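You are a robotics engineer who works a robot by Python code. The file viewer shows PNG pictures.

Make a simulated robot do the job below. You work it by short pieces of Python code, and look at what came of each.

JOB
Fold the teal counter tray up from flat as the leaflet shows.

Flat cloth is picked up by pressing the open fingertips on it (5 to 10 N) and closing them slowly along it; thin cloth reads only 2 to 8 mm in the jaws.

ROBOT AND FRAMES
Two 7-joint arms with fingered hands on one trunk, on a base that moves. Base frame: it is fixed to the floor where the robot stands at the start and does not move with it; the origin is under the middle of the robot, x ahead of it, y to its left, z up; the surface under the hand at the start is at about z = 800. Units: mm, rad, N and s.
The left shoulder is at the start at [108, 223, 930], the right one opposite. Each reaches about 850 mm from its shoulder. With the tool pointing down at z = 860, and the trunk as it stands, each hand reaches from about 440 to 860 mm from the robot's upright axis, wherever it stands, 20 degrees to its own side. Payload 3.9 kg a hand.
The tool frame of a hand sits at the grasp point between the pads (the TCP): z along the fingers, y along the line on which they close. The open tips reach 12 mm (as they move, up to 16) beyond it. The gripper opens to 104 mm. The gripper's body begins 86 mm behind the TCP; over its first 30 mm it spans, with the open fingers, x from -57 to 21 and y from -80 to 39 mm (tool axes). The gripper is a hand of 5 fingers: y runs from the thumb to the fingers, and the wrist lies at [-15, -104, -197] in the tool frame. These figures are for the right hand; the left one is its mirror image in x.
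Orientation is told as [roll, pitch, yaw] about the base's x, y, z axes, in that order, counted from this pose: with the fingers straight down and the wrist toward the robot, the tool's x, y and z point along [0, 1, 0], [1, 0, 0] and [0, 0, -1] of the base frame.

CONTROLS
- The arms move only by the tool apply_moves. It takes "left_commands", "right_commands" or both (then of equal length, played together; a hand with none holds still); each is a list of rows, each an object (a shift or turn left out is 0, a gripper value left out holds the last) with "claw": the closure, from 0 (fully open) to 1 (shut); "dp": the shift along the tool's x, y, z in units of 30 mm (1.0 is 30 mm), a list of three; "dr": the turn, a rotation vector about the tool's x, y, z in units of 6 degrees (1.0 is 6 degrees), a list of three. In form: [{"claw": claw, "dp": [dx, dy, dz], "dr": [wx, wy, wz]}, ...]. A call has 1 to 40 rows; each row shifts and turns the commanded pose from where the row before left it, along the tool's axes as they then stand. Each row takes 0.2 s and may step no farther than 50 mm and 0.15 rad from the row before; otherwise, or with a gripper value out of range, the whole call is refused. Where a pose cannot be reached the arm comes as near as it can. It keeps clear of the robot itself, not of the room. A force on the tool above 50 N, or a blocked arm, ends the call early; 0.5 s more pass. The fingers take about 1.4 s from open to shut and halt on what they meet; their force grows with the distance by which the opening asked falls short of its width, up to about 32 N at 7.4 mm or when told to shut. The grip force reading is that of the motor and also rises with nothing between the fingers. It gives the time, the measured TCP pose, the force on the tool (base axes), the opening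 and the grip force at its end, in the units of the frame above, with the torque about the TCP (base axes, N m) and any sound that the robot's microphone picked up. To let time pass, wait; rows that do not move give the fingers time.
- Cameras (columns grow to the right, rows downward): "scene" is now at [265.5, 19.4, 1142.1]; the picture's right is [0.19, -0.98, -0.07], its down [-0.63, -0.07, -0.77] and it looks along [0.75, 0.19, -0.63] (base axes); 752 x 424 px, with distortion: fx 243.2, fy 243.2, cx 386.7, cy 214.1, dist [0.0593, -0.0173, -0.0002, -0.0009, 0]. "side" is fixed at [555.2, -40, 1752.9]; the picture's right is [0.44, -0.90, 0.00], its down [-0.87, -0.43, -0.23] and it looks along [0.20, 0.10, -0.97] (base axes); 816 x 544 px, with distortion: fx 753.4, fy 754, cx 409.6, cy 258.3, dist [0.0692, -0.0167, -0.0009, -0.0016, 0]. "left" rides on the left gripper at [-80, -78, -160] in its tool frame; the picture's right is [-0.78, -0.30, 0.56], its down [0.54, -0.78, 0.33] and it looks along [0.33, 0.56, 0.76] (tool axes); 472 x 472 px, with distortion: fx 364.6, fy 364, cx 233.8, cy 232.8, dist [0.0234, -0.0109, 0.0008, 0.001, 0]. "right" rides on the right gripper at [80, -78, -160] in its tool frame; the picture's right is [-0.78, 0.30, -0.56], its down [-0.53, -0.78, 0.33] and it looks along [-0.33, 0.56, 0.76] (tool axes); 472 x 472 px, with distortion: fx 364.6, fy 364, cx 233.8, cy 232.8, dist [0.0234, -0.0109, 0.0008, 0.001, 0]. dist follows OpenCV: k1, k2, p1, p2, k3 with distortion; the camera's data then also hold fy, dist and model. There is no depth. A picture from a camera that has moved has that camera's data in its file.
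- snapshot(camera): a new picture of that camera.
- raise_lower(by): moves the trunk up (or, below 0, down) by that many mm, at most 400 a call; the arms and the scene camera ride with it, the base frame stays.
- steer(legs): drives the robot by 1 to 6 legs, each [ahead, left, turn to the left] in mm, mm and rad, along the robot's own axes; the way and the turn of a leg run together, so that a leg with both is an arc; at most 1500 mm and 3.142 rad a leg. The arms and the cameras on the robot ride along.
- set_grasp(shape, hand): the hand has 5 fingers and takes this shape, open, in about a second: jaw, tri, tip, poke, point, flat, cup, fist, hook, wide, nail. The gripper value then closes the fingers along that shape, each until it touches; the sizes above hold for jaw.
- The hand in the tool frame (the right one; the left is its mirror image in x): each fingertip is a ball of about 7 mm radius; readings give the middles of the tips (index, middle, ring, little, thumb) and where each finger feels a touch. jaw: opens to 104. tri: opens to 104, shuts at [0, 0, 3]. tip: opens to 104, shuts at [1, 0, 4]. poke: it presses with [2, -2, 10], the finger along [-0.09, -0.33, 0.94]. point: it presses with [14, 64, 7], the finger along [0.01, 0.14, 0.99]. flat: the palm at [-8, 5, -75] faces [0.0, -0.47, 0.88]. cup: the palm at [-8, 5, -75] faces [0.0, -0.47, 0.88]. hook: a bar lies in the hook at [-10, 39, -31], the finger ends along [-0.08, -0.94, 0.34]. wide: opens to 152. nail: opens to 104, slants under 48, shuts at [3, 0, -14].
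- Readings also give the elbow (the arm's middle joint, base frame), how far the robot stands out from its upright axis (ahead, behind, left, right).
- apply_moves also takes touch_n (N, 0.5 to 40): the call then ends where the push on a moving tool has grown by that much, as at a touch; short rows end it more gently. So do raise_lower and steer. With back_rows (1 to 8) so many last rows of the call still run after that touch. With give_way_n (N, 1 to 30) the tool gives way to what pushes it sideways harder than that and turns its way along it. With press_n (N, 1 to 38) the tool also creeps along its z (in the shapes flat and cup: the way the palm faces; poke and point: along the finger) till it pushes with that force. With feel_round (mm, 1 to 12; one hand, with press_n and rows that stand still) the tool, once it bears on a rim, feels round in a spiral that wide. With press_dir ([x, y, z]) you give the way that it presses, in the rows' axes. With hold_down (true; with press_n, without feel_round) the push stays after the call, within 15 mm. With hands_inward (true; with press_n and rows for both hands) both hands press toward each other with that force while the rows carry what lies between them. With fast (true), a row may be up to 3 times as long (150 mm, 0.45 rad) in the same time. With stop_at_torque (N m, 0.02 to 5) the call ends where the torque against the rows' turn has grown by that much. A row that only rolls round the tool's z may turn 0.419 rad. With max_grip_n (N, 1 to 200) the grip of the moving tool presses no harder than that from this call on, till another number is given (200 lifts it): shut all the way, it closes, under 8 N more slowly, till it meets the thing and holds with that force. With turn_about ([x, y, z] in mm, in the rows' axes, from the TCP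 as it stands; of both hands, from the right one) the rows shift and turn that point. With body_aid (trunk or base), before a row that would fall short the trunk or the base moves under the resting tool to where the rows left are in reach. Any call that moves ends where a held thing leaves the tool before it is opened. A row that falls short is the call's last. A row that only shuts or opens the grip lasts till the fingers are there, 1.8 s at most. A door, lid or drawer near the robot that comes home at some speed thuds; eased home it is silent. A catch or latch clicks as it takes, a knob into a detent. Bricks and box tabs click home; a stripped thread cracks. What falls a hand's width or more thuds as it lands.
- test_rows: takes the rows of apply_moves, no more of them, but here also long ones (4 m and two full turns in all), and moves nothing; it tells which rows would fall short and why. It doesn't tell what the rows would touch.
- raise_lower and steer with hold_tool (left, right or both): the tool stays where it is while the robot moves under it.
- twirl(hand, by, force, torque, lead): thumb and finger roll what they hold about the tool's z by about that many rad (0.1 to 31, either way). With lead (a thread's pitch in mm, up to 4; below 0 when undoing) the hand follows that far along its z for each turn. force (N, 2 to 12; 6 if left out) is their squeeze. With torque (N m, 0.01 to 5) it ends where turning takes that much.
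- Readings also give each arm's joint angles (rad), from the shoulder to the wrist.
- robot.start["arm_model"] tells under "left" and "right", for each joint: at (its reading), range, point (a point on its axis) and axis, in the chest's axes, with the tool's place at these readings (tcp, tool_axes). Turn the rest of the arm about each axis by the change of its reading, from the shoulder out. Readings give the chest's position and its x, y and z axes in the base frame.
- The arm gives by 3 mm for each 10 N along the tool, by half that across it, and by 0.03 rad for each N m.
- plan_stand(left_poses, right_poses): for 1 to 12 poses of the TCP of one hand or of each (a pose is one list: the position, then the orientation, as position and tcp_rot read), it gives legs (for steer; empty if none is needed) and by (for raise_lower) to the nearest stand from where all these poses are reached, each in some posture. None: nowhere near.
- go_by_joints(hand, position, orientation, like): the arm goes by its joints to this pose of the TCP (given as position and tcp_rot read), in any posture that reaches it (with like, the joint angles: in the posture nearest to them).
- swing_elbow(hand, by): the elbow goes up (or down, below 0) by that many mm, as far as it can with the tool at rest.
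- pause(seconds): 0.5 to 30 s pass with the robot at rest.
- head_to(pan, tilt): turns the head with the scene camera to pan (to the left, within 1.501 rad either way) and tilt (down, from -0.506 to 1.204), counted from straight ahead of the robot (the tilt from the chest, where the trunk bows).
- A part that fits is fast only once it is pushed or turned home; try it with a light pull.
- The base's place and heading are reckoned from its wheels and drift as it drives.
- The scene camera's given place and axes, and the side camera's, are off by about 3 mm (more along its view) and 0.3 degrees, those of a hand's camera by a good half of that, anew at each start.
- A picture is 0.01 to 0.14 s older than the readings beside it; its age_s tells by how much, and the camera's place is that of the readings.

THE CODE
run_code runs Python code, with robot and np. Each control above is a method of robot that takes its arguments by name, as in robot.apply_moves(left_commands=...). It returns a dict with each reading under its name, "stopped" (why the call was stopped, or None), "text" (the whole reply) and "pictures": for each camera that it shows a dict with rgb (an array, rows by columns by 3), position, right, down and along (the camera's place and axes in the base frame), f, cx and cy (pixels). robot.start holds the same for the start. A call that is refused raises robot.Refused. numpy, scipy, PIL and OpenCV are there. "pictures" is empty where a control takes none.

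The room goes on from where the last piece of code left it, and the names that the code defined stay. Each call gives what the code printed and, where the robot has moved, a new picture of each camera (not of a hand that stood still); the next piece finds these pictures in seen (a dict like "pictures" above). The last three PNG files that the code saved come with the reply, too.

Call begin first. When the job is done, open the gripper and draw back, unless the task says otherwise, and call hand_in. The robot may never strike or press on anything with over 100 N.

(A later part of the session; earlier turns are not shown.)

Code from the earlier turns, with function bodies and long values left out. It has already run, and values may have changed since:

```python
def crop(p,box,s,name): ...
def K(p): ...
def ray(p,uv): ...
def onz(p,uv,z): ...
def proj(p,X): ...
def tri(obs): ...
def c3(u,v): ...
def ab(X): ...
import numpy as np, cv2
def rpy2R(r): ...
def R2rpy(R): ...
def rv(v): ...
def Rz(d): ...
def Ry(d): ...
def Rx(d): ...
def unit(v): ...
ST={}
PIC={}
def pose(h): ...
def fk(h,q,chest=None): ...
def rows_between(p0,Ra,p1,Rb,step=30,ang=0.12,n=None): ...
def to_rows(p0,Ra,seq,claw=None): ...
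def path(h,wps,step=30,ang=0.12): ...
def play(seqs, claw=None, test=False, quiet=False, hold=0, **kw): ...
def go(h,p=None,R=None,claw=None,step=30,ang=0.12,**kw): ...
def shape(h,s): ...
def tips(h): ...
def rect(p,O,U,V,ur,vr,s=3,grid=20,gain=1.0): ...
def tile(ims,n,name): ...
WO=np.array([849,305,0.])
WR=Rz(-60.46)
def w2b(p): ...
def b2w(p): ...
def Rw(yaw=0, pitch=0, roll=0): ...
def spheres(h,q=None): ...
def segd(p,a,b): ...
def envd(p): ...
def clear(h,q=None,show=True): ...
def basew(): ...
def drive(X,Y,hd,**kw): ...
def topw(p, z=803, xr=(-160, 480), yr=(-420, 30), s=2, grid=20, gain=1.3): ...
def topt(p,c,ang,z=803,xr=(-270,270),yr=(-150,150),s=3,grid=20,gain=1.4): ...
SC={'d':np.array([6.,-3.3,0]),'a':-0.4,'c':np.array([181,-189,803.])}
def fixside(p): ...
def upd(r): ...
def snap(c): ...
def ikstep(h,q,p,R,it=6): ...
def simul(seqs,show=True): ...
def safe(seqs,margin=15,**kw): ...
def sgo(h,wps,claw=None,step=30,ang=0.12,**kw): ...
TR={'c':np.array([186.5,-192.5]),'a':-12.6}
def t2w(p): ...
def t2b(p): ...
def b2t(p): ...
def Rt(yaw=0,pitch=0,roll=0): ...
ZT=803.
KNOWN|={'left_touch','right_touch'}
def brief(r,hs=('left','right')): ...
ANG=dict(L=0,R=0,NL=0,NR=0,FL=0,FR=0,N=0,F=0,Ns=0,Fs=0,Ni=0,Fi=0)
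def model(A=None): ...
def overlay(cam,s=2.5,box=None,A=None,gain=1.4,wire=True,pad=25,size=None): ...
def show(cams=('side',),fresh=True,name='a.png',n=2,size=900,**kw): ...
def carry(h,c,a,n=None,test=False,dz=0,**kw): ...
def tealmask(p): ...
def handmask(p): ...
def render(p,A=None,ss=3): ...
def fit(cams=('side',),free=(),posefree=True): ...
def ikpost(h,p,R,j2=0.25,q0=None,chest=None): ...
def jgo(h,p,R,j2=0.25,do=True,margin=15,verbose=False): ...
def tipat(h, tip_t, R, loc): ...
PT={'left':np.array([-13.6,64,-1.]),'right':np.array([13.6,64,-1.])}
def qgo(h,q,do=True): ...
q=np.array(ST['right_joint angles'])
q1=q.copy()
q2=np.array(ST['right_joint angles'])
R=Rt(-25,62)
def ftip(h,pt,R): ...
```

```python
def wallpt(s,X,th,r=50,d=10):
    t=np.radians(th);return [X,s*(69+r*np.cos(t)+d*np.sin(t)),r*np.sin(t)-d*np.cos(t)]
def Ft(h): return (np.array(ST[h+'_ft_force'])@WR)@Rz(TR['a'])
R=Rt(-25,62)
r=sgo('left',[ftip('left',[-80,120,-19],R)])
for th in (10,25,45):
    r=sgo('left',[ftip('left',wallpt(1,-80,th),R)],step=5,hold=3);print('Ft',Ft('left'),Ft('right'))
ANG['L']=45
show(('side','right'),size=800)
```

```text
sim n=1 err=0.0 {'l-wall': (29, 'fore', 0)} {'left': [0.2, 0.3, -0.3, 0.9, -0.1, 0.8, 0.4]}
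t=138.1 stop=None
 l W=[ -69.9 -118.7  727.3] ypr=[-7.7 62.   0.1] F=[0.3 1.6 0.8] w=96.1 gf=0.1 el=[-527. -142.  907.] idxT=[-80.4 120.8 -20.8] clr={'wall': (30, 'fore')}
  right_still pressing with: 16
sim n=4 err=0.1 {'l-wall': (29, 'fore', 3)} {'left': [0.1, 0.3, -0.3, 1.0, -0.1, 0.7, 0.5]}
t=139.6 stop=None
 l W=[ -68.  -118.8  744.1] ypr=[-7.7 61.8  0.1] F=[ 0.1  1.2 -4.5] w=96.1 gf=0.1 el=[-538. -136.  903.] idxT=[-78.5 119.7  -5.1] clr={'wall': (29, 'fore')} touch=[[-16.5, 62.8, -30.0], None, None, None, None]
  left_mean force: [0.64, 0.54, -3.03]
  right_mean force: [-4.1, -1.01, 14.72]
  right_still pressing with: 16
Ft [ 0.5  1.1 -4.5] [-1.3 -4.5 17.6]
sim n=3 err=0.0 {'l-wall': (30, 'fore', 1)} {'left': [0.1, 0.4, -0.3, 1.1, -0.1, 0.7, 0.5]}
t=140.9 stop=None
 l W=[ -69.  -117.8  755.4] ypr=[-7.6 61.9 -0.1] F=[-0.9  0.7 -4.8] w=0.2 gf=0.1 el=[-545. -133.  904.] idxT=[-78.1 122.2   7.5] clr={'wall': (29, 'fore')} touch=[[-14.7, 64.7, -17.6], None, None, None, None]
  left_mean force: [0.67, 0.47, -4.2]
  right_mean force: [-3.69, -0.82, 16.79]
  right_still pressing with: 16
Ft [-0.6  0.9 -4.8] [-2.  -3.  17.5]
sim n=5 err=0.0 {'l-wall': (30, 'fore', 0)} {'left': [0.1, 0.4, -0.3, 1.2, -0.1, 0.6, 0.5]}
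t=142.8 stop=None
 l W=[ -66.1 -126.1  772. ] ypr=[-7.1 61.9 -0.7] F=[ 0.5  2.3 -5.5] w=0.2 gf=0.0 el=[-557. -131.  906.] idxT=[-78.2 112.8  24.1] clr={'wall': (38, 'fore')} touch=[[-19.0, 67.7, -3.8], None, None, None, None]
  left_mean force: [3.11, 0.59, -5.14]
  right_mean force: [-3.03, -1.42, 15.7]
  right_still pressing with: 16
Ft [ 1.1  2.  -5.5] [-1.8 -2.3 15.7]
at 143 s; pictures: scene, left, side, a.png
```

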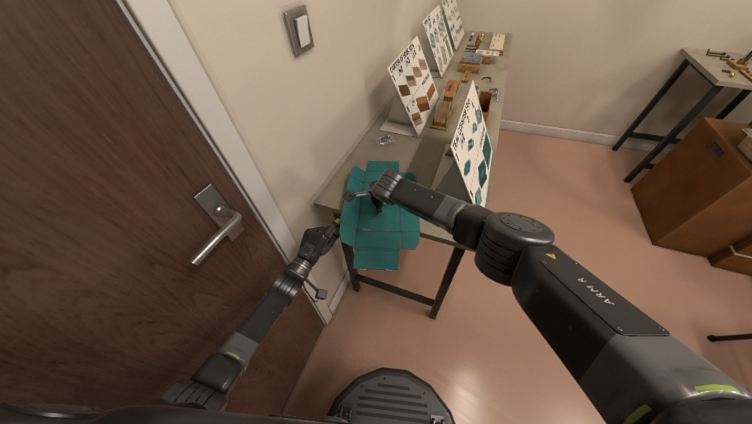

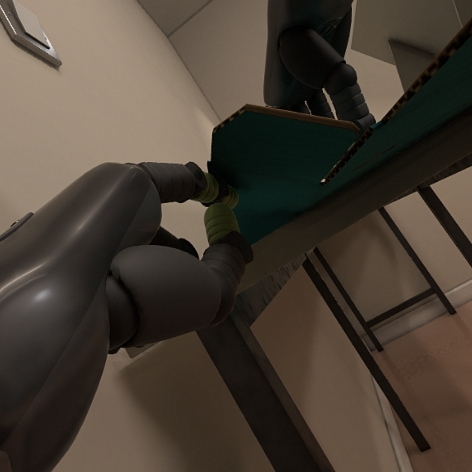

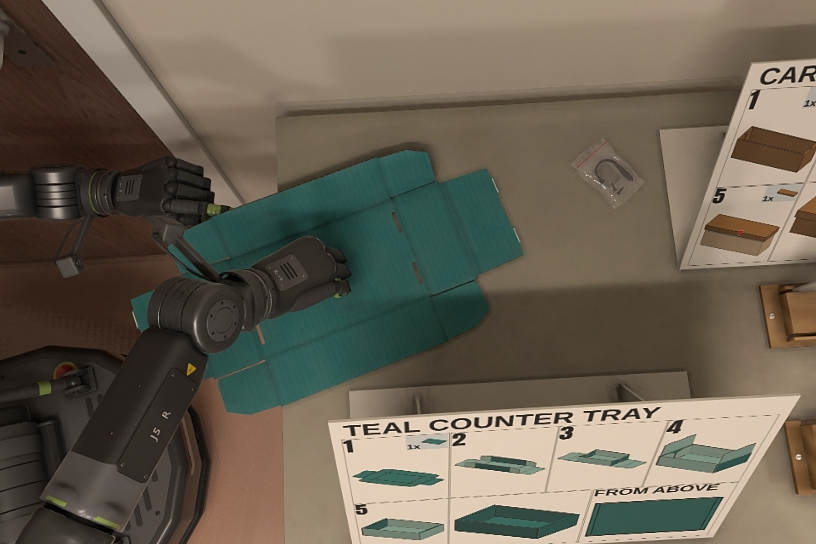

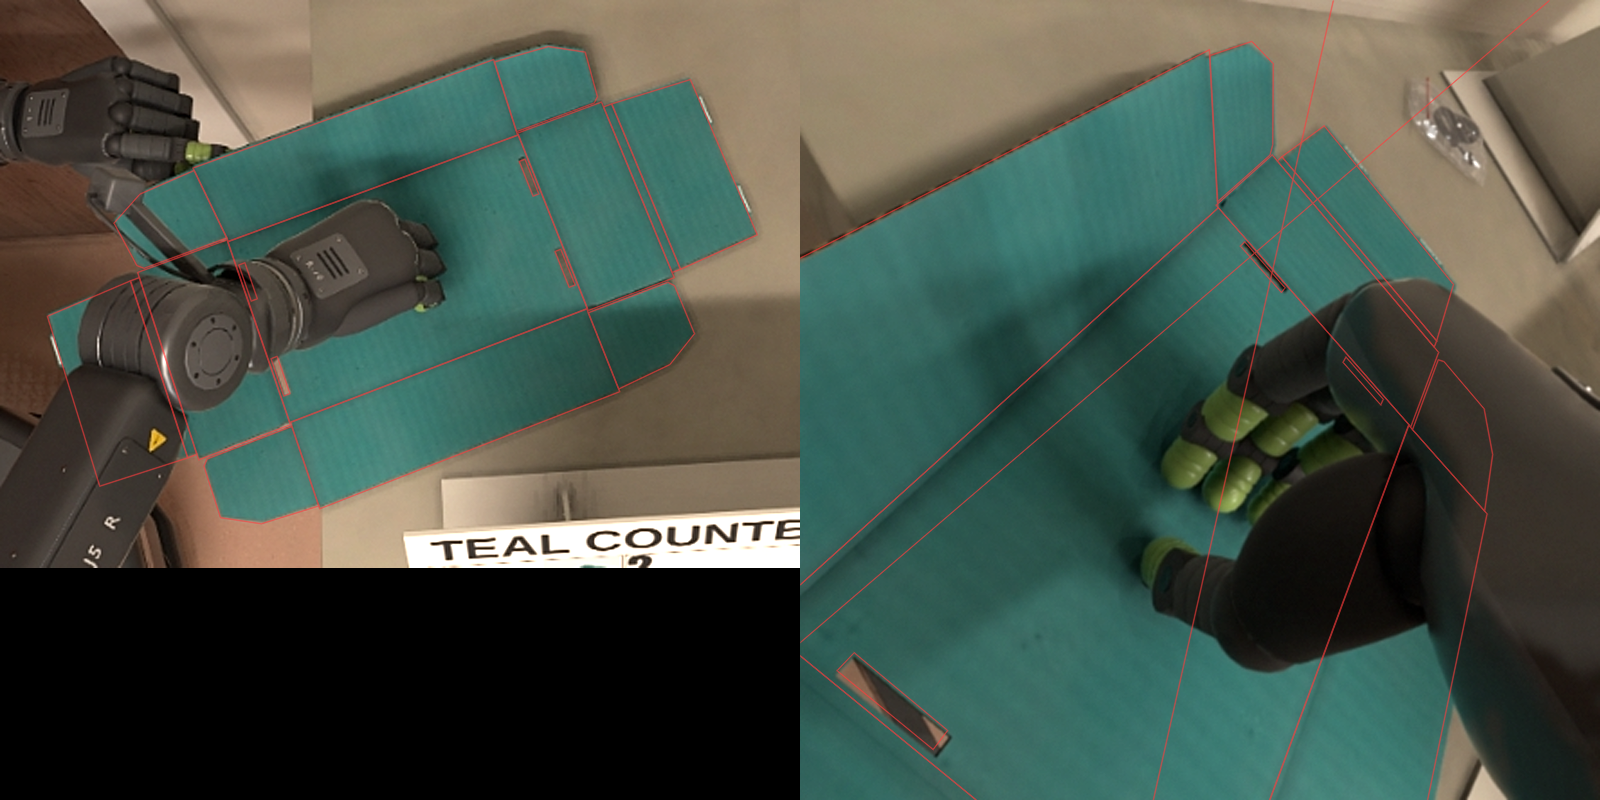

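```python
KNOWN|={'left_mean force','right_mean force','right_still pressing with','left_still pressing with'}
r=play({'right':[pose('right')]*4},press_n=22,hold_down=True)
R=Rt(-27,62)
def arc(h,s,X,t0,t1,R,r=50,d=10,dt=6): 
    return [ftip(h,wallpt(s,X,t,r,d),R) for t in np.linspace(t0,t1,int(abs(t1-t0)/dt)+2)[1:]]
r=safe({'left':arc('left',1,-80,45,70,R)},hold=3);print('Ft',Ft('left'),Ft('right'))
r=safe({'left':arc('left',1,-80,70,95,R)},hold=3);print('Ft',Ft('left'),Ft('right'))
ANG['L']=95
snap('side');snap('right');fit(('right',),('L',))
a=overlay('right',size=700)
r=safe({'left':arc('left',1,-80,95,45,R,dt=10)},hold=3);print('Ft',Ft('left'),Ft('right'))
ANG['L']=65
snap('side');snap('right');fit(('right',),('L',))
tile([a,overlay('right',size=700)],2,'a.png')
```

```text
t=144.2 stop=None
 r W=[  45.2 -228.9  816.7] ypr=[32.4  2.7 -0.1] F=[-1.2 -4.3 22.6] w=16.3 gf=0.1 el=[-188. -558. 1082.] idxT=[-10.3  15.6  10.3] clr={} touch=[None, None, None, None, [2.6, -19.1, 11.6]]
sim n=5 err=0.0 {'l-wall': (31, 'fore', 0)} {'left': [0.1, 0.4, -0.3, 1.2, -0.1, 0.6, 0.5]}
t=146.3 stop=None
 l W=[ -62.4 -140.6  790.3] ypr=[-8.8 62.1 -0.5] F=[-1.2  4.8 -2.8] w=0.2 gf=0.1 el=[-556. -131.  908.] idxT=[-80.4  96.5  43.8] clr={'wall': (45, 'fore')} touch=[[-18.1, 70.1, 4.1], None, None, None, None]
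Ft [ 0.3  4.9 -2.8] [-3.  -3.1 21.2]
sim n=5 err=0.0 {'l-wall': (47, 'fore', 0)} {'left': [0.1, 0.3, -0.3, 1.3, -0.1, 0.5, 0.5]}
t=148.2 stop=None
 l W=[ -55.5 -161.2  797.7] ypr=[-9.8 62.   0.1] F=[-1.   3.8 -2.3] w=0.2 gf=0.0 el=[-555. -138.  903.] idxT=[-80.1  75.   50.7] clr={'wall': (63, 'fore')} touch=[[-18.7, 68.9, 5.3], None, None, None, None]
Ft [ 0.2  3.9 -2.3] [-0.8 -3.1 20.8]
fit 20920 [  74.  -230.5] 17.3 {'L': 94.4}
sim n=6 err=0.1 {'l-wall': (31, 'fore', 5)} {'left': [0.1, 0.4, -0.3, 1.1, -0.1, 0.6, 0.5]}
t=150.2 stop=None
 l W=[ -62.3 -129.8  772.7] ypr=[-10.5  62.2   0.5] F=[-0.2 -0.8  0.2] w=95.5 gf=0.0 el=[-547. -125.  908.] idxT=[-80.9 110.5  24.3] clr={'wall': (32, 'fore')}
Ft [-0.4 -0.7  0.2] [-2.2 -2.9 20.8]
fit 18640 [  72.7 -228.3] 17.9 {'L': 59.3}
at 150 s; pictures: scene, left, side, a.png
```

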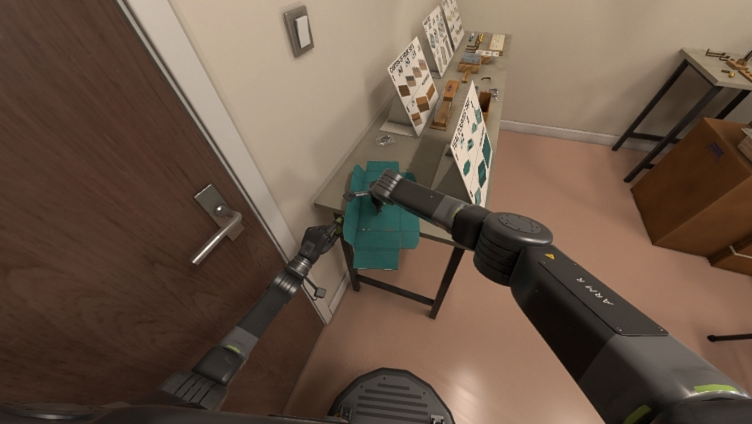

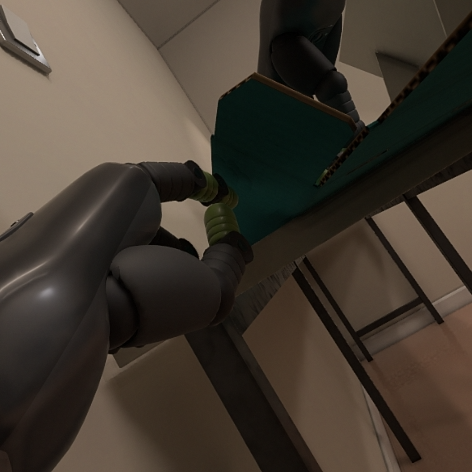

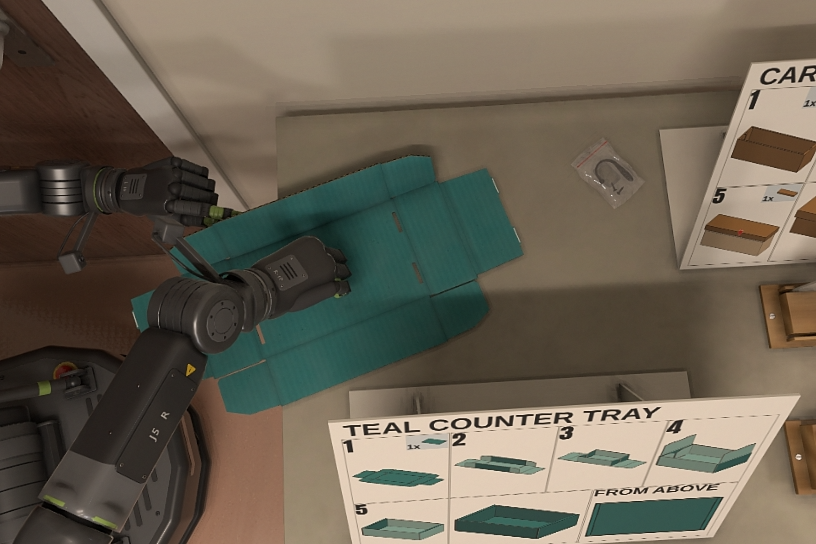

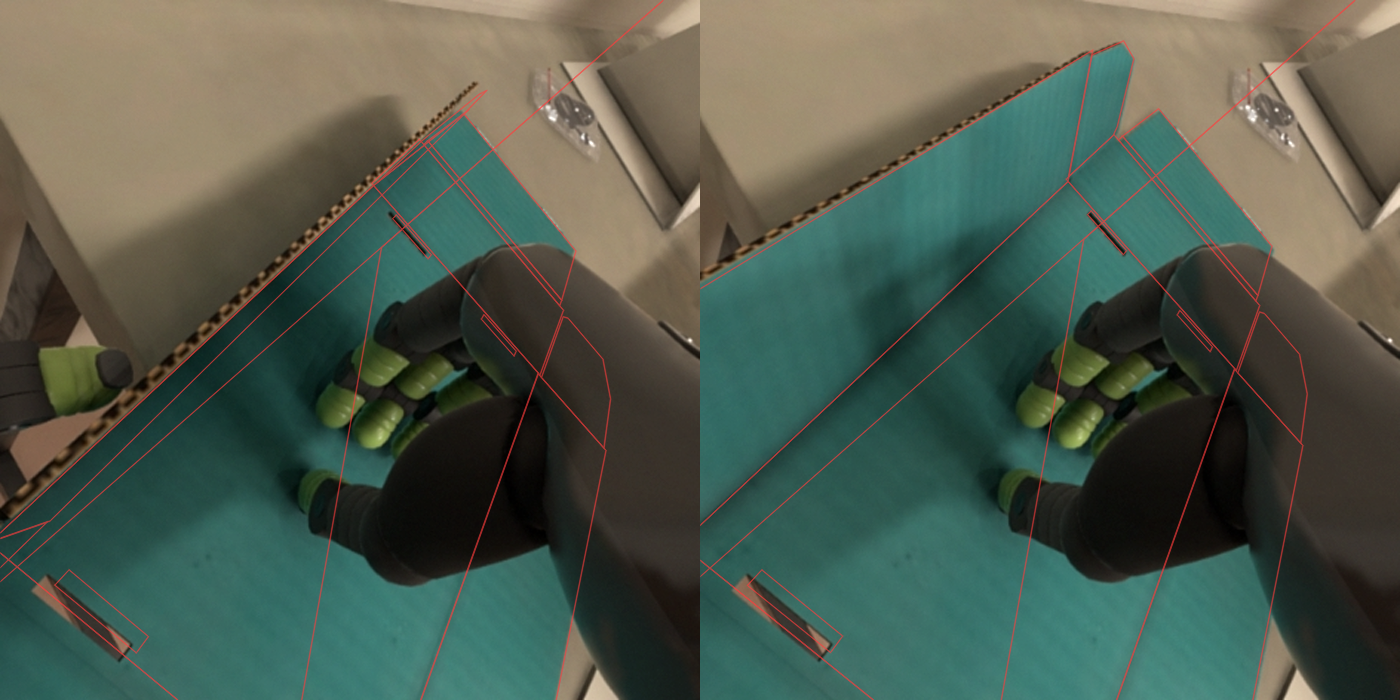

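```python
TR['c']=np.array([69.8,-227.7]);TR['a']=17.4
def overlay(cam,s=2.5,box=None,A=None,gain=1.4,wire=True,pad=25,size=None):
    p=PIC[cam] if isinstance(cam,str) else cam
    M=model(A);uv=[]
    for k,v in M.items():
        for a,b in zip(v,np.roll(v,-1,0)):
            X=(np.linspace(a,b,12)@Rz(TR['a']).T+[TR['c'][0],TR['c'][1],ZT])@WR.T+WO
            d=X-p['position'];z=d@p['along'];ok=z>0.45*np.linalg.norm(d,axis=1)
            if ok.sum()>1: uv.append(proj(p,X[ok]))
    H,W=p['rgb'].shape[:2]
    if box is None:
        al=np.vstack(uv) if uv else np.array([[0,0],[W,H]]);box=(int(np.clip(al[:,0].min()-pad,0,W-60)),int(np.clip(al[:,1].min()-pad,0,H-60)),int(np.clip(al[:,0].max()+pad,60,W)),int(np.clip(al[:,1].max()+pad,60,H)))
    if size: s=size/max(box[2]-box[0],box[3]-box[1])
    im=cv2.resize(p['rgb'][box[1]:box[3],box[0]:box[2]],None,fx=s,fy=s,interpolation=cv2.INTER_CUBIC)
    im=np.clip(im*float(gain),0,255).astype('u1')
    if wire:
        ov=im.copy()
        for v in uv:
            q=np.clip(((v-box[:2]+.5)*s-.5)*16,-1e5,1e5).astype(np.int32);cv2.polylines(ov,[q],False,(255,60,60),1,cv2.LINE_AA,4)
        im=cv2.addWeighted(im,.4,ov,.6,0)
    return im
def hold(h,pt,R,N=20,above=22):
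    go(h,t2b([pt[0],pt[1],above]),R,quiet=True)
    r=go(h,t2b([pt[0],pt[1],3]),R,step=3,touch_n=3,quiet=True)
    assert r['stopped'],'no touch'
    return play({h:[pose(h)]*5},press_n=N,hold_down=True)
def unhold(h,dz=12):
    p,R=pose(h);return go(h,p+[0,0,dz+6],R,step=8,quiet=True)
unhold('right')
hold('right',(-22,-9),Rt(12,3),20)
R=Rt(-28,60)
r=safe({'left':arc('left',1,-80,45,128,R,r=48)},hold=3);print('Ft',Ft('left'),Ft('right'))
ANG['L']=128
snap('side');snap('right');a=overlay('right',size=700);b=overlay('side',size=700)
r=safe({'left':arc('left',1,-80,128,68,R,r=48,dt=10)},hold=3);print('Ft',Ft('left'),Ft('right'))
ANG['L']=90
snap('side');snap('right');fit(('side',),('L',))
tile([a,b,overlay('right',size=700),overlay('side',size=700)],2,'a.png')
```

```text
t=155.2 stop=None
 r W=[  50.6 -240.7  815.9] ypr=[29.3  2.9  0.2] F=[-2.3 -3.7 20.6] w=15.6 gf=0.0 el=[-185. -567. 1077.] idxT=[-8.1  2.   9.6] clr={} touch=[None, None, None, None, [2.9, -18.8, 11.7]]
sim n=14 err=0.0 {'l-wall': (28, 'fore', 0)} {'left': [0.1, 0.3, -0.3, 1.3, -0.1, 0.5, 0.5]}
t=158.7 stop=None
 l W=[ -50.  -184.6  791.1] ypr=[-9.6 60.4 -0.9] F=[-1.5  5.3  1.8] w=0.3 gf=0.0 el=[-548. -146.  898.] idxT=[-81.6  49.   43.6] clr={} touch=[[-18.2, 67.0, 4.7], None, None, None, [-22.8, 7.2, -21.6]]
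Ft [0.2 5.5 1.8] [-1.1 -4.4 17.9]
sim n=7 err=0.1 {'l-wall': (39, 'fore', 6)} {'left': [0.1, 0.4, -0.3, 1.3, -0.1, 0.5, 0.5]}
t=161.6 stop=None
 l W=[ -62.  -140.6  785.5] ypr=[-11.4  59.8   0.9] F=[-0.   0.6  0.3] w=0.3 gf=0.1 el=[-555. -118.  909.] idxT=[-78.8  94.7  35.5] clr={'wall': (39, 'fore')}
Ft [0.2 0.6 0.3] [-2.9 -3.4 19.7]
fit 12476 [  69.4 -225.5] 17.4 {'L': 82.2}
at 162 s; pictures: scene, right, left, side, a.png
```

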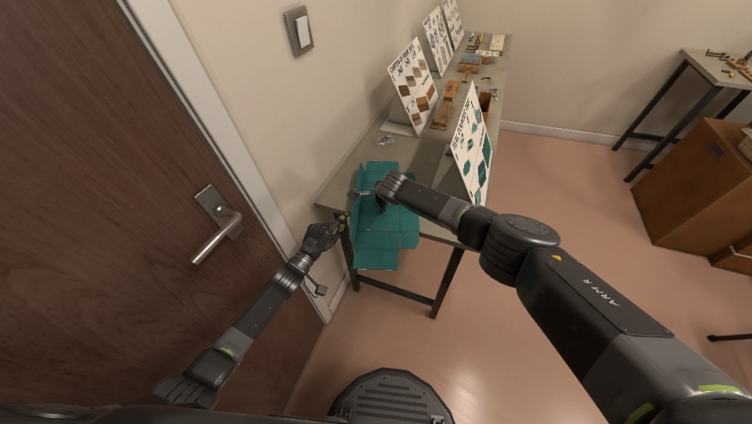

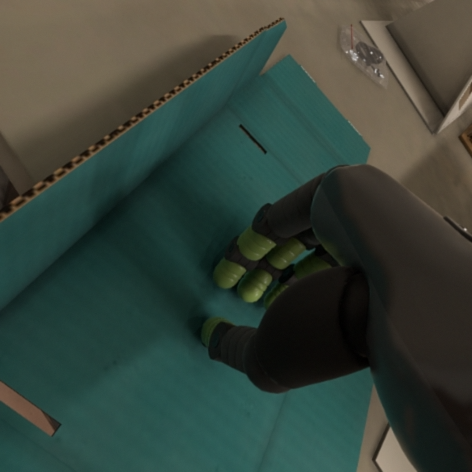

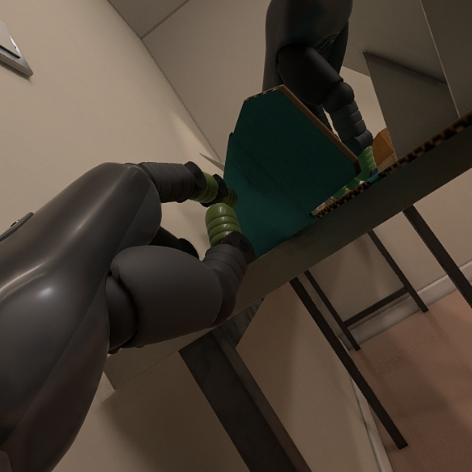

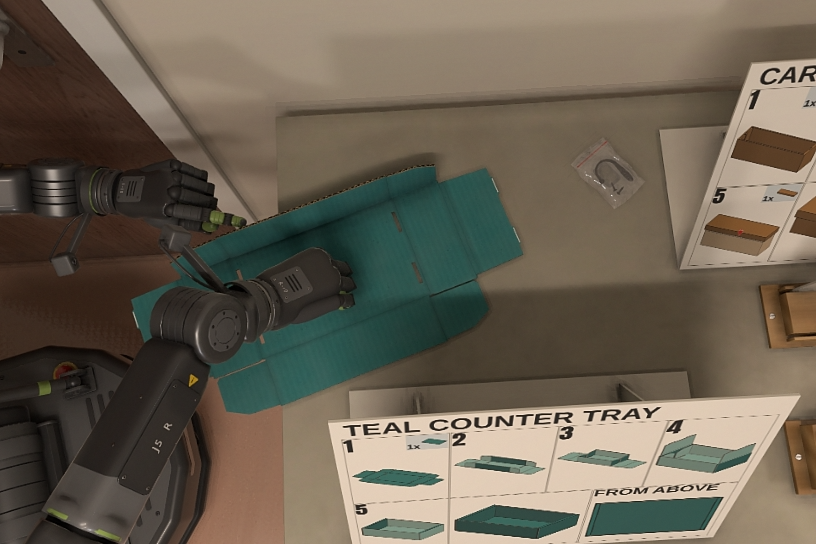

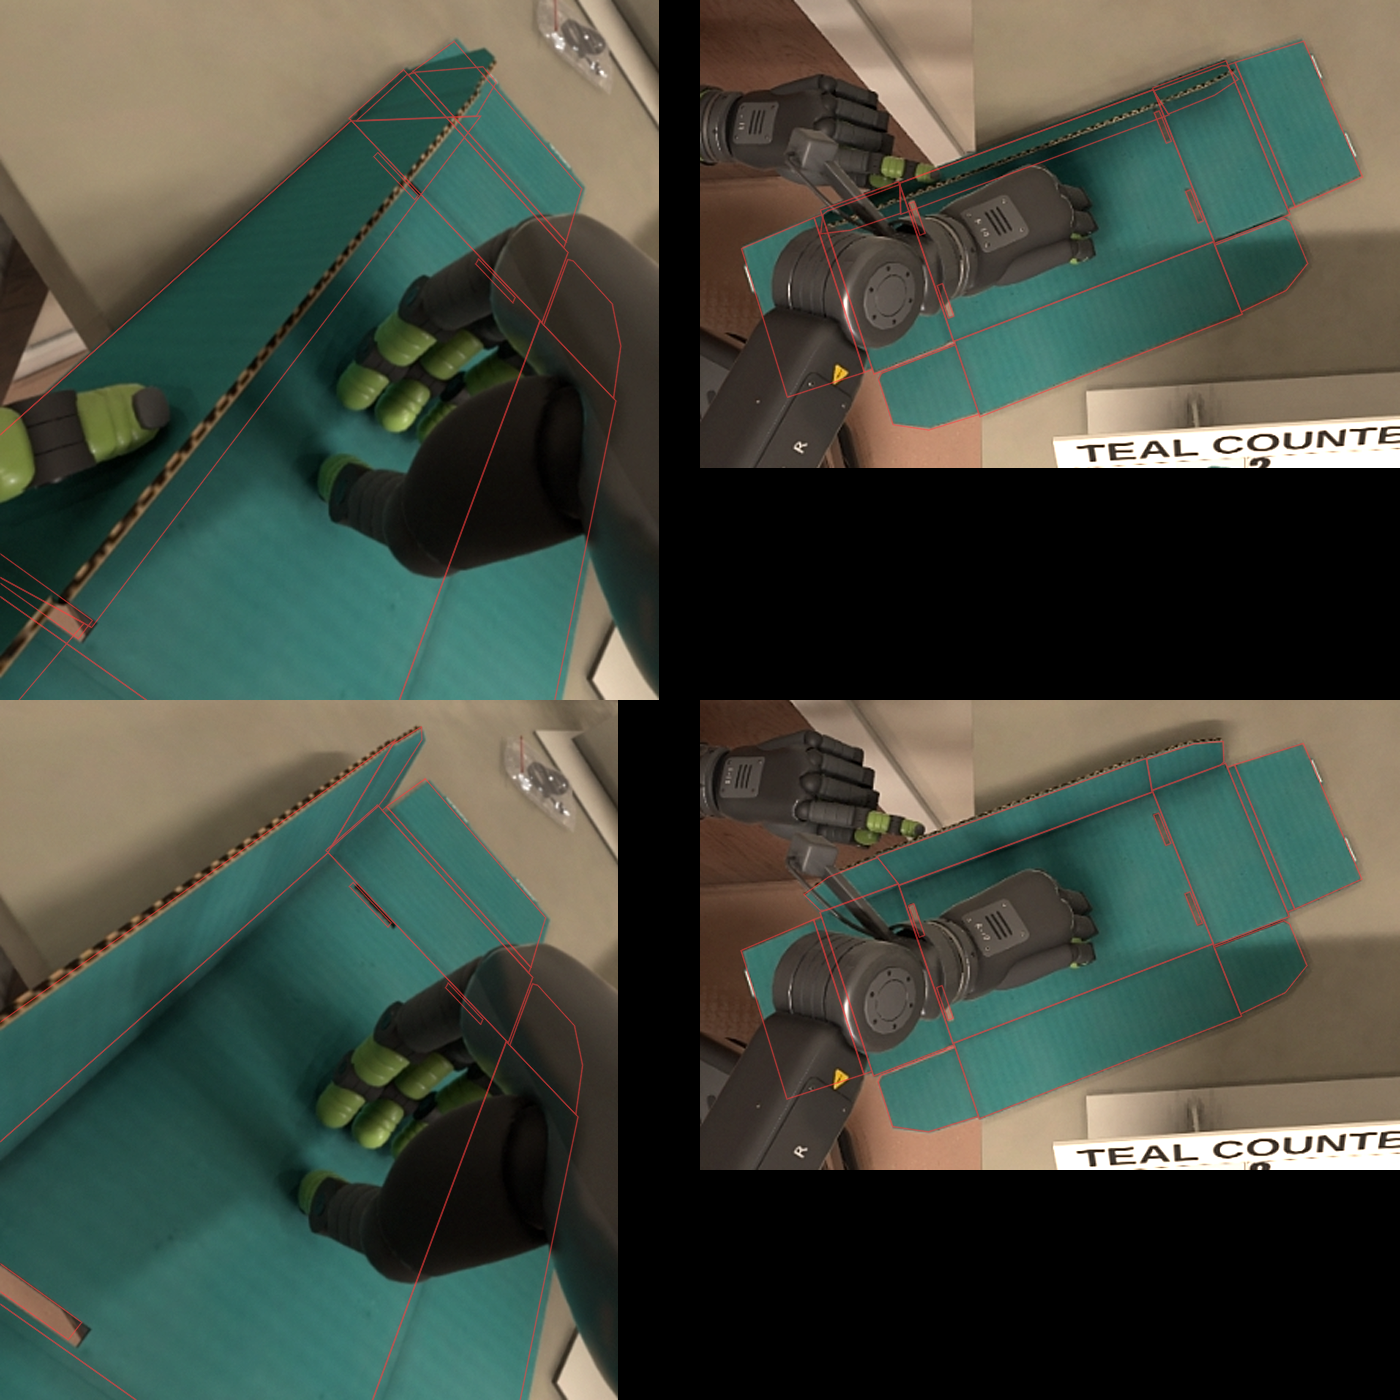

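```python
TR['c']=np.array([69.8,-227.5]);TR['a']=17.4
R=Rt(-29,59)
r=safe({'left':arc('left',1,-80,70,135,R,r=48)},hold=3);print('Ft',Ft('left'),Ft('right'))
r=safe({'left':arc('left',1,-80,135,72,R,r=48,dt=10)},hold=3);print('Ft',Ft('left'),Ft('right'))
snap('side');snap('right')
def tv(c,z,xr=(-190,190),yr=(-90,100),s=3,grid=10): return topt(PIC[c],TR['c'],TR['a'],z=ZT+z,xr=xr,yr=yr,s=s,grid=grid)
k=dict(xr=(-130,130),yr=(10,100),s=3.5)
tile([tv('side',0,**k),tv('right',0,**k),tv('side',63,**k),tv('right',63,**k)],2,'a.png')
```

```text
sim n=11 err=0.3 {'l-wall': (40, 'fore', 0)} {'left': [0.1, 0.3, -0.4, 1.3, -0.1, 0.4, 0.5]}
t=164.9 stop=None
 l W=[ -48.6 -186.5  790.5] ypr=[-10.7  59.1  -0.9] F=[-2.6  8.7  3.4] w=0.3 gf=0.0 el=[-547. -139.  905.] idxT=[-79.   47.   41.5] clr={} touch=[[-18.1, 64.3, 2.5], None, None, None, [-21.3, 6.6, -21.0]]
Ft [0.1 9.1 3.4] [-3.  -5.  19.4]
sim n=7 err=0.1 {'l-wall': (37, 'fore', 6)} {'left': [0.1, 0.4, -0.3, 1.3, -0.1, 0.5, 0.6]}
t=167.2 stop=None
 l W=[ -61.2 -144.1  788. ] ypr=[-12.7  58.8   0.9] F=[ 0.5  0.2 -0.5] w=0.3 gf=0.1 el=[-555. -110.  915.] idxT=[-78.7  90.1  38.6] clr={'wall': (38, 'fore')}
Ft [ 0.6 -0.  -0.5] [-2.6 -3.2 19.7]
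at 167 s; pictures: scene, left, side, a.png
```

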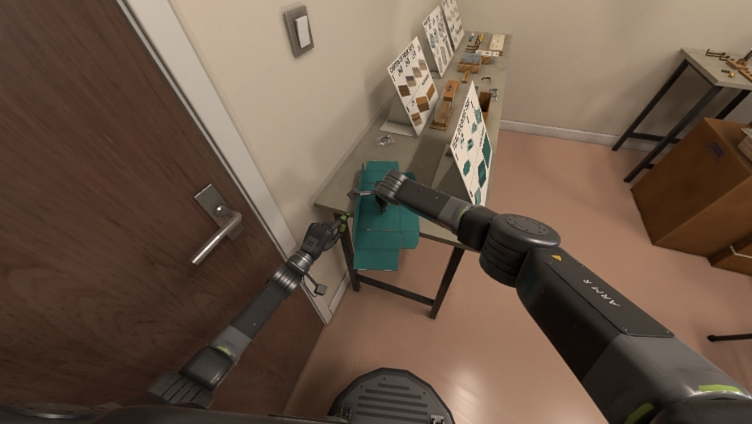

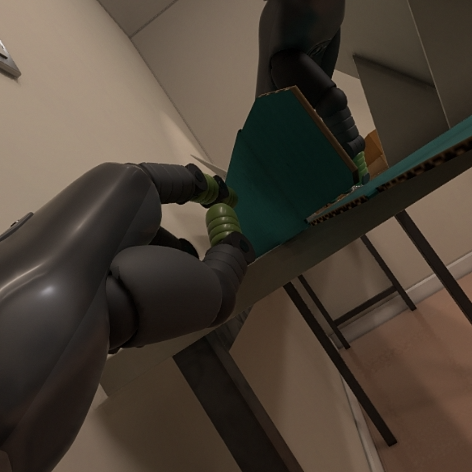

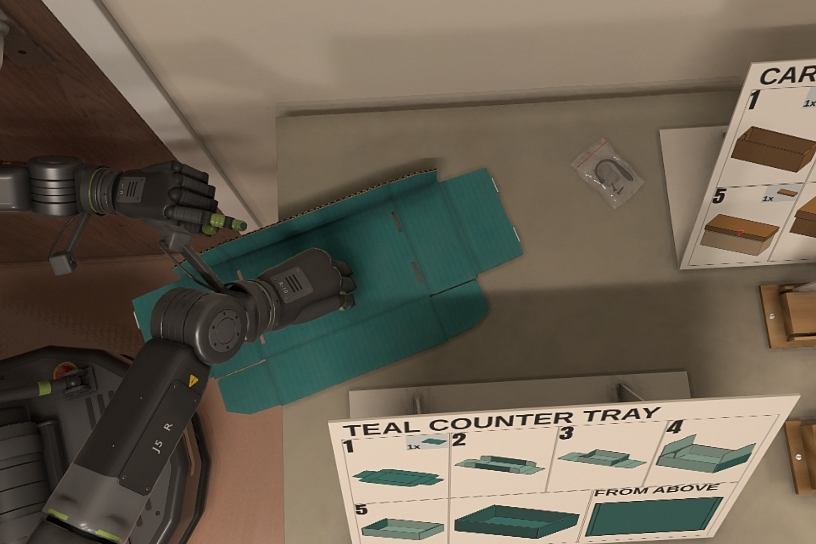

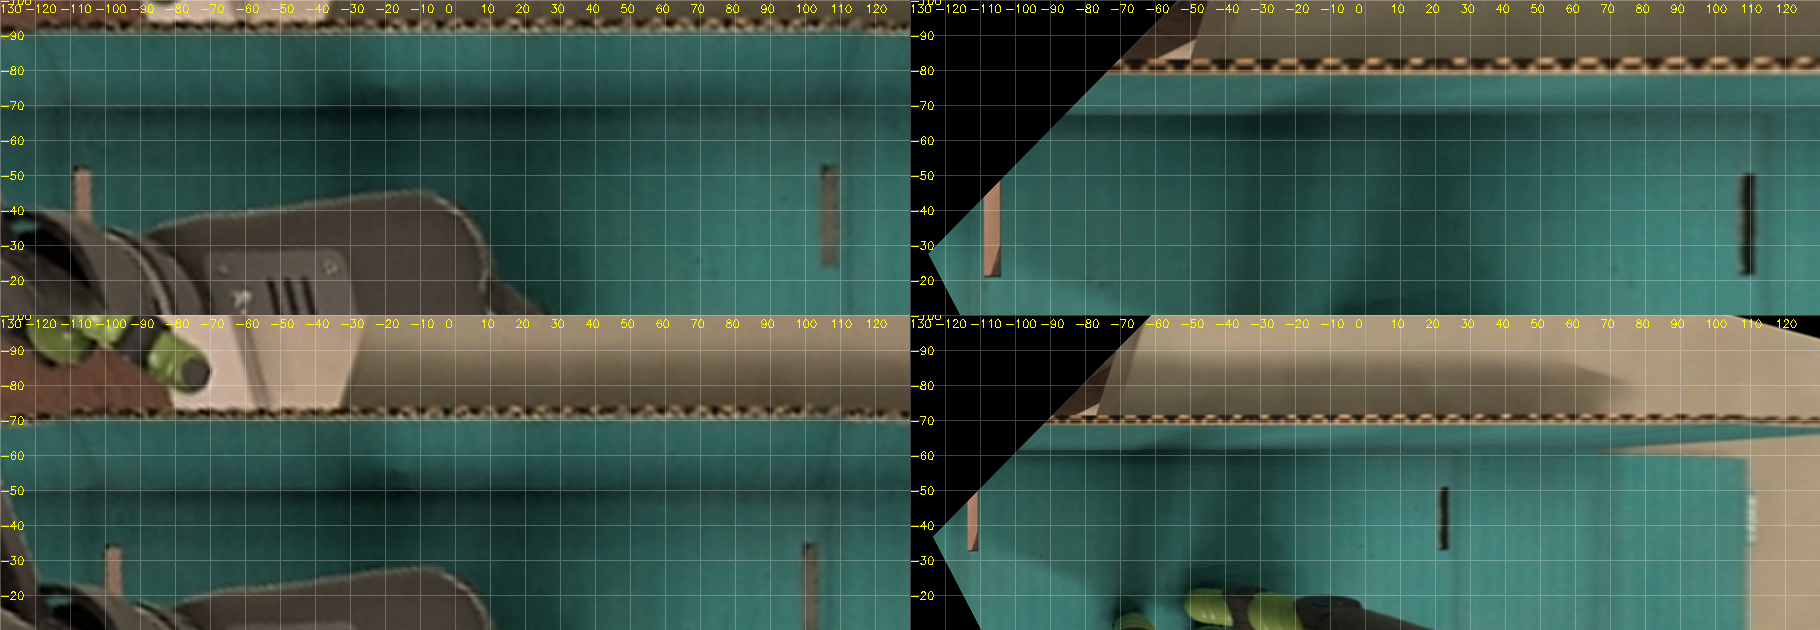

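```python
SC['d']=SC['d']+np.array([1.6,-1.9,0]);ANG['L']=89
unhold('right',90)
r=sgo('right',[(w2b([-60,-480,910]),Rw(35,5))])
p,R=pose('left')
r=sgo('left',[(p+WR@[-60,15,0],R)])
r=jgo('left',w2b([-228,-195,800]),Rw(-5,70),verbose=True)
shape('left','jaw');upd(robot.apply_moves(left_commands=[{'claw':0.6}]))
snap('side');fit(('side',))
jgo('left',t2b([-282,-3,1.5]),Rt(-8,80),verbose=True,do=False)
show(('side',),fresh=False)
```

```text
sim n=9 err=0.0 {'r-leaf': (56, 'palm', 5)} {'right': [1.1, 0.9, -1.4, 2.1, 0.6, -1.1, 1.0]}
t=172.5 stop=None
 r W=[ -59.8 -482.4  907.4] ypr=[35.   5.2  0.1] F=[-0.1 -0.4  0.4] w=17.1 gf=0.0 el=[-203. -862. 1111.] idxT=[-186.6 -194.4  101.7] clr={}
sim n=3 err=0.0 {'l-wall': (23, 'fore', 2)} {'left': [-0.1, 0.5, -0.3, 1.4, -0.1, 0.5, 0.5]}
t=174.3 stop=None
 l W=[-122.2 -127.5  785.7] ypr=[-12.6  58.6   0.8] F=[ 0.1  0.8 -0.4] w=0.3 gf=0.1 el=[-614.  -99.  922.] idxT=[-131.7  124.    36.2] clr={'wall': (22, 'fore')}
jgo err=0.0 [-0.44, 0.25, -0.08, 1.61, -0.11, 0.77, 0.3] {'wall': (22, 'fore')} el [-709.3 -203.   915.2]
[[-154.8  153.2  -13.1]
 [-165.9  146.2  -13.9]
 [-177.1  140.1  -14.2]
 [-188.1  134.8  -14.1]
 [-199.1  130.4  -13.7]
 [-210.1  126.7  -12.9]
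 [-220.9  123.8  -11.8]
 [-231.7  121.7  -10.5]
 [-242.5  120.3   -8.9]
 [-253.2  119.5   -7.1]
 [-263.8  119.5   -5.2]
 [-274.5  120.1   -3. ]]
t=175.7 stop=None
 l W=[-228.  -194.5  800.9] ypr=[-4.7 70.2 -0.2] F=[-0.3  0.3  0.3] w=0.3 gf=0.1 el=[-712. -198.  919.] idxT=[-259.8   99.5   57.1] clr={}
[-0.445, 0.258, -0.091, 1.611, -0.091, 0.77, 0.283]
fit 6362 [  70.4 -225.7] 17.2 {}
jgo err=0.0 [-0.18, 0.24, -0.77, 1.41, 0.72, 1.16, -0.67] {} el [-634.4 -198.8  891.2]
[[-277.9  118.1   -2.2]
 [-276.5  100.9    2.8]
 [-275.5   85.3    7.3]
 [-274.9   71.1   11.1]
 [-274.7   58.2   14. ]
 [-274.8   46.6   15.9]
 [-275.1   36.    16.7]
 [-275.8   26.5   16.2]
 [-276.8   17.9   14.5]
 [-278.2   10.1   11.4]
 [-279.9    3.2    7.1]
 [-282.    -3.     1.5]]
at 179 s; pictures: scene, right, left, side, a.png
```

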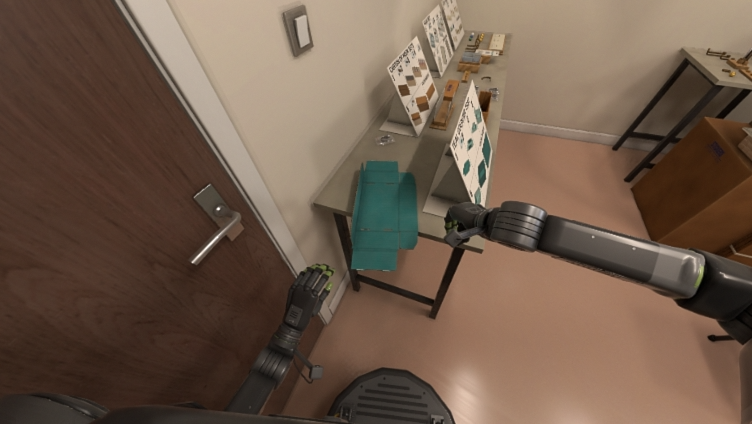

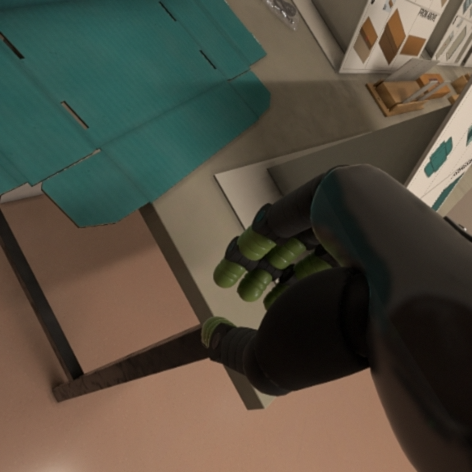

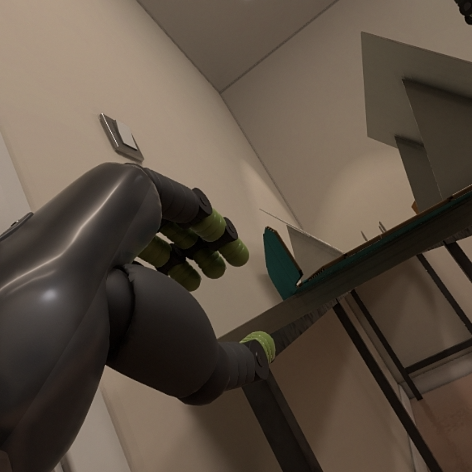

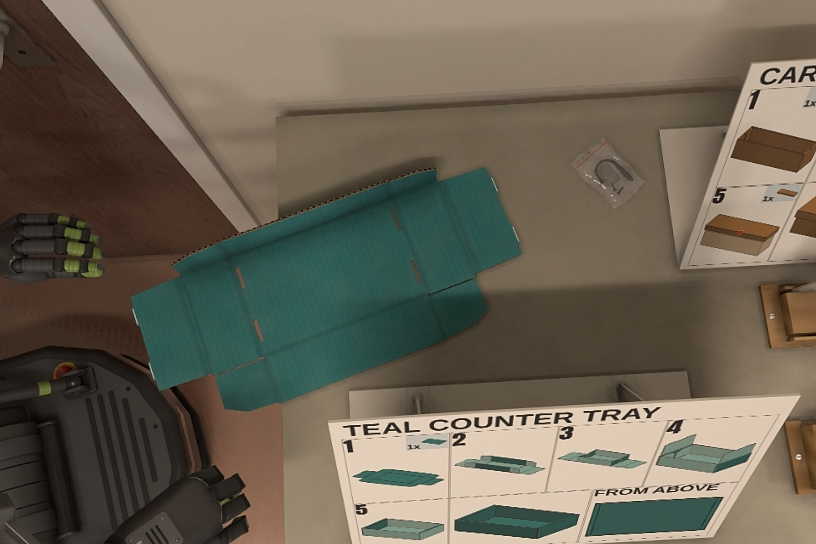

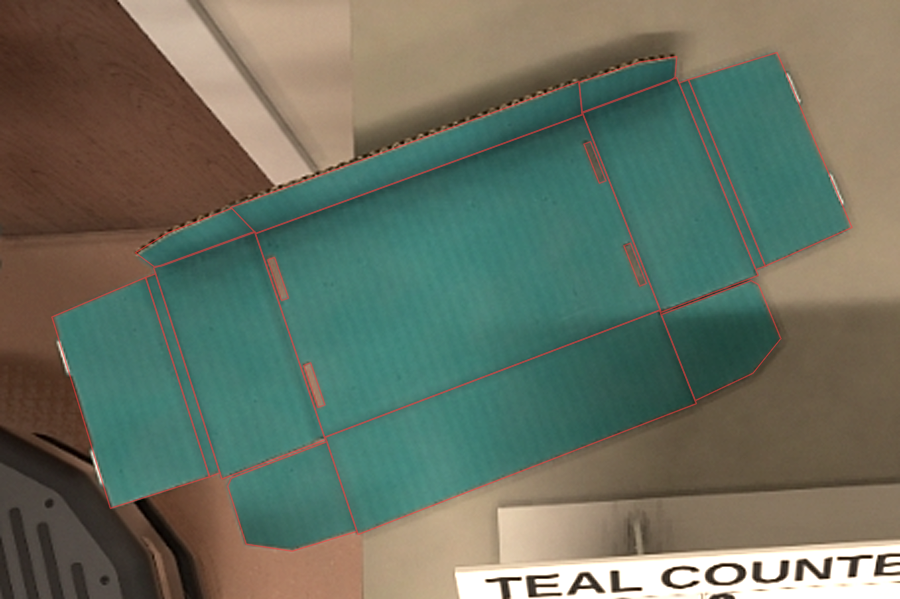

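```python
r=jgo('left',t2b([-282,5,1.5]),Rt(-3,80))
r=sgo('left',[(t2b([-233,5,1.0]),Rt(-3,80))],step=15)
upd(robot.apply_moves(left_commands=[{'claw':0.8}]))
r=upd(robot.apply_moves(left_commands=[{'claw':1.0},{},{}],max_grip_n=10));brief(r,['left'])
r=carry('left',(68,-218),12.5);print(ST['left_joint angles'])
r=carry('left',(65,-209),7.5);print(ST['left_joint angles'])
carry('left',(62,-200),2,test=True)
```

```text
jgo err=0.0 [-0.16, 0.24, -0.82, 1.4, 0.82, 1.23, -0.78] {} el [-628.  -198.2  890.1]
t=180.6 stop=None
 l W=[-199.7 -305.4  804.4] ypr=[14.  80.1  0.3] F=[-0.5  0.4  0.6] w=41.8 gf=0.1 el=[-624. -196.  891.] idxT=[-272.5   -2.3   28.2] clr={}
[-0.154, 0.25, -0.833, 1.4, 0.824, 1.244, -0.782]
sim n=4 err=0.2 {} {'left': [-0.0, 0.2, -0.8, 1.3, 0.9, 1.2, -0.7]}
t=181.8 stop=None
 l W=[-153.7 -288.9  804.8] ypr=[14.  80.1  0.2] F=[ 0.4 -0.   0.3] w=41.8 gf=0.1 el=[-591. -194.  885.] idxT=[-223.7   -0.2   28.6] clr={}
t=184.9 stop=None
 l W=[-154.2 -289.1  804.9] ypr=[13.4 80.1  0.9] F=[-0.   0.4 -0.3] w=1.2 gf=10.2 el=[-589. -193.  888.] idxT=[-228.5   -0.7    4.5] clr={} touch=[[-5.3, 0.2, 4.9], [12.0, -0.9, 3.1], [26.9, -2.8, 2.2], None, [0.3, -4.1, 0.8]]
sim n=4 err=0.1 {} {'left': [-0.0, 0.3, -0.8, 1.4, 0.9, 1.2, -0.7]}
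t=186.2 stop=None
 l W=[-160.7 -262.   802.8] ypr=[ 8.1 79.9  1.2] F=[0.3 0.1 0.4] w=0.8 gf=9.5 el=[-600. -156.  898.] idxT=[-227.4   26.     3.1] clr={} touch=[[-6.5, -0.8, 4.6], [11.1, -0.6, 4.7], [28.2, -1.7, 2.2], None, [-0.4, -3.4, 0.8]]
[-0.047, 0.346, -0.819, 1.37, 0.862, 1.161, -0.646]
sim n=4 err=0.1 {'l-wall': (55, 'elbow', 3)} {'left': [-0.0, 0.5, -0.8, 1.4, 0.9, 1.1, -0.5]}
t=187.5 stop=None
 l W=[-164.9 -233.   803.9] ypr=[ 3.6 79.6  1. ] F=[-0.  -0.4  1. ] w=0.8 gf=10.3 el=[-605. -123.  908.] idxT=[-226.5   28.1    4.2] clr={'wall': (56, 'elbow')} touch=[[-6.8, -1.6, 5.0], [10.7, -1.4, 3.5], [26.8, -2.1, 2.4], None, [0.8, -4.2, 0.9]]
[-0.037, 0.456, -0.822, 1.395, 0.857, 1.136, -0.531]
sim n=4 err=0.2 {'l-wall': (23, 'elbow', 3)} {'left': [-0.0, 0.6, -0.8, 1.4, 0.8, 1.1, -0.4]}
every row is in reach
left fingertips at the last pose, as now bent (base frame): [[585.0, 347.0, 807.0], [600.0, 356.0, 808.0], [613.0, 366.0, 806.0], [620.0, 384.0, 808.0], [589.0, 354.0, 793.0]]
at 187 s; pictures: scene, left, side
```

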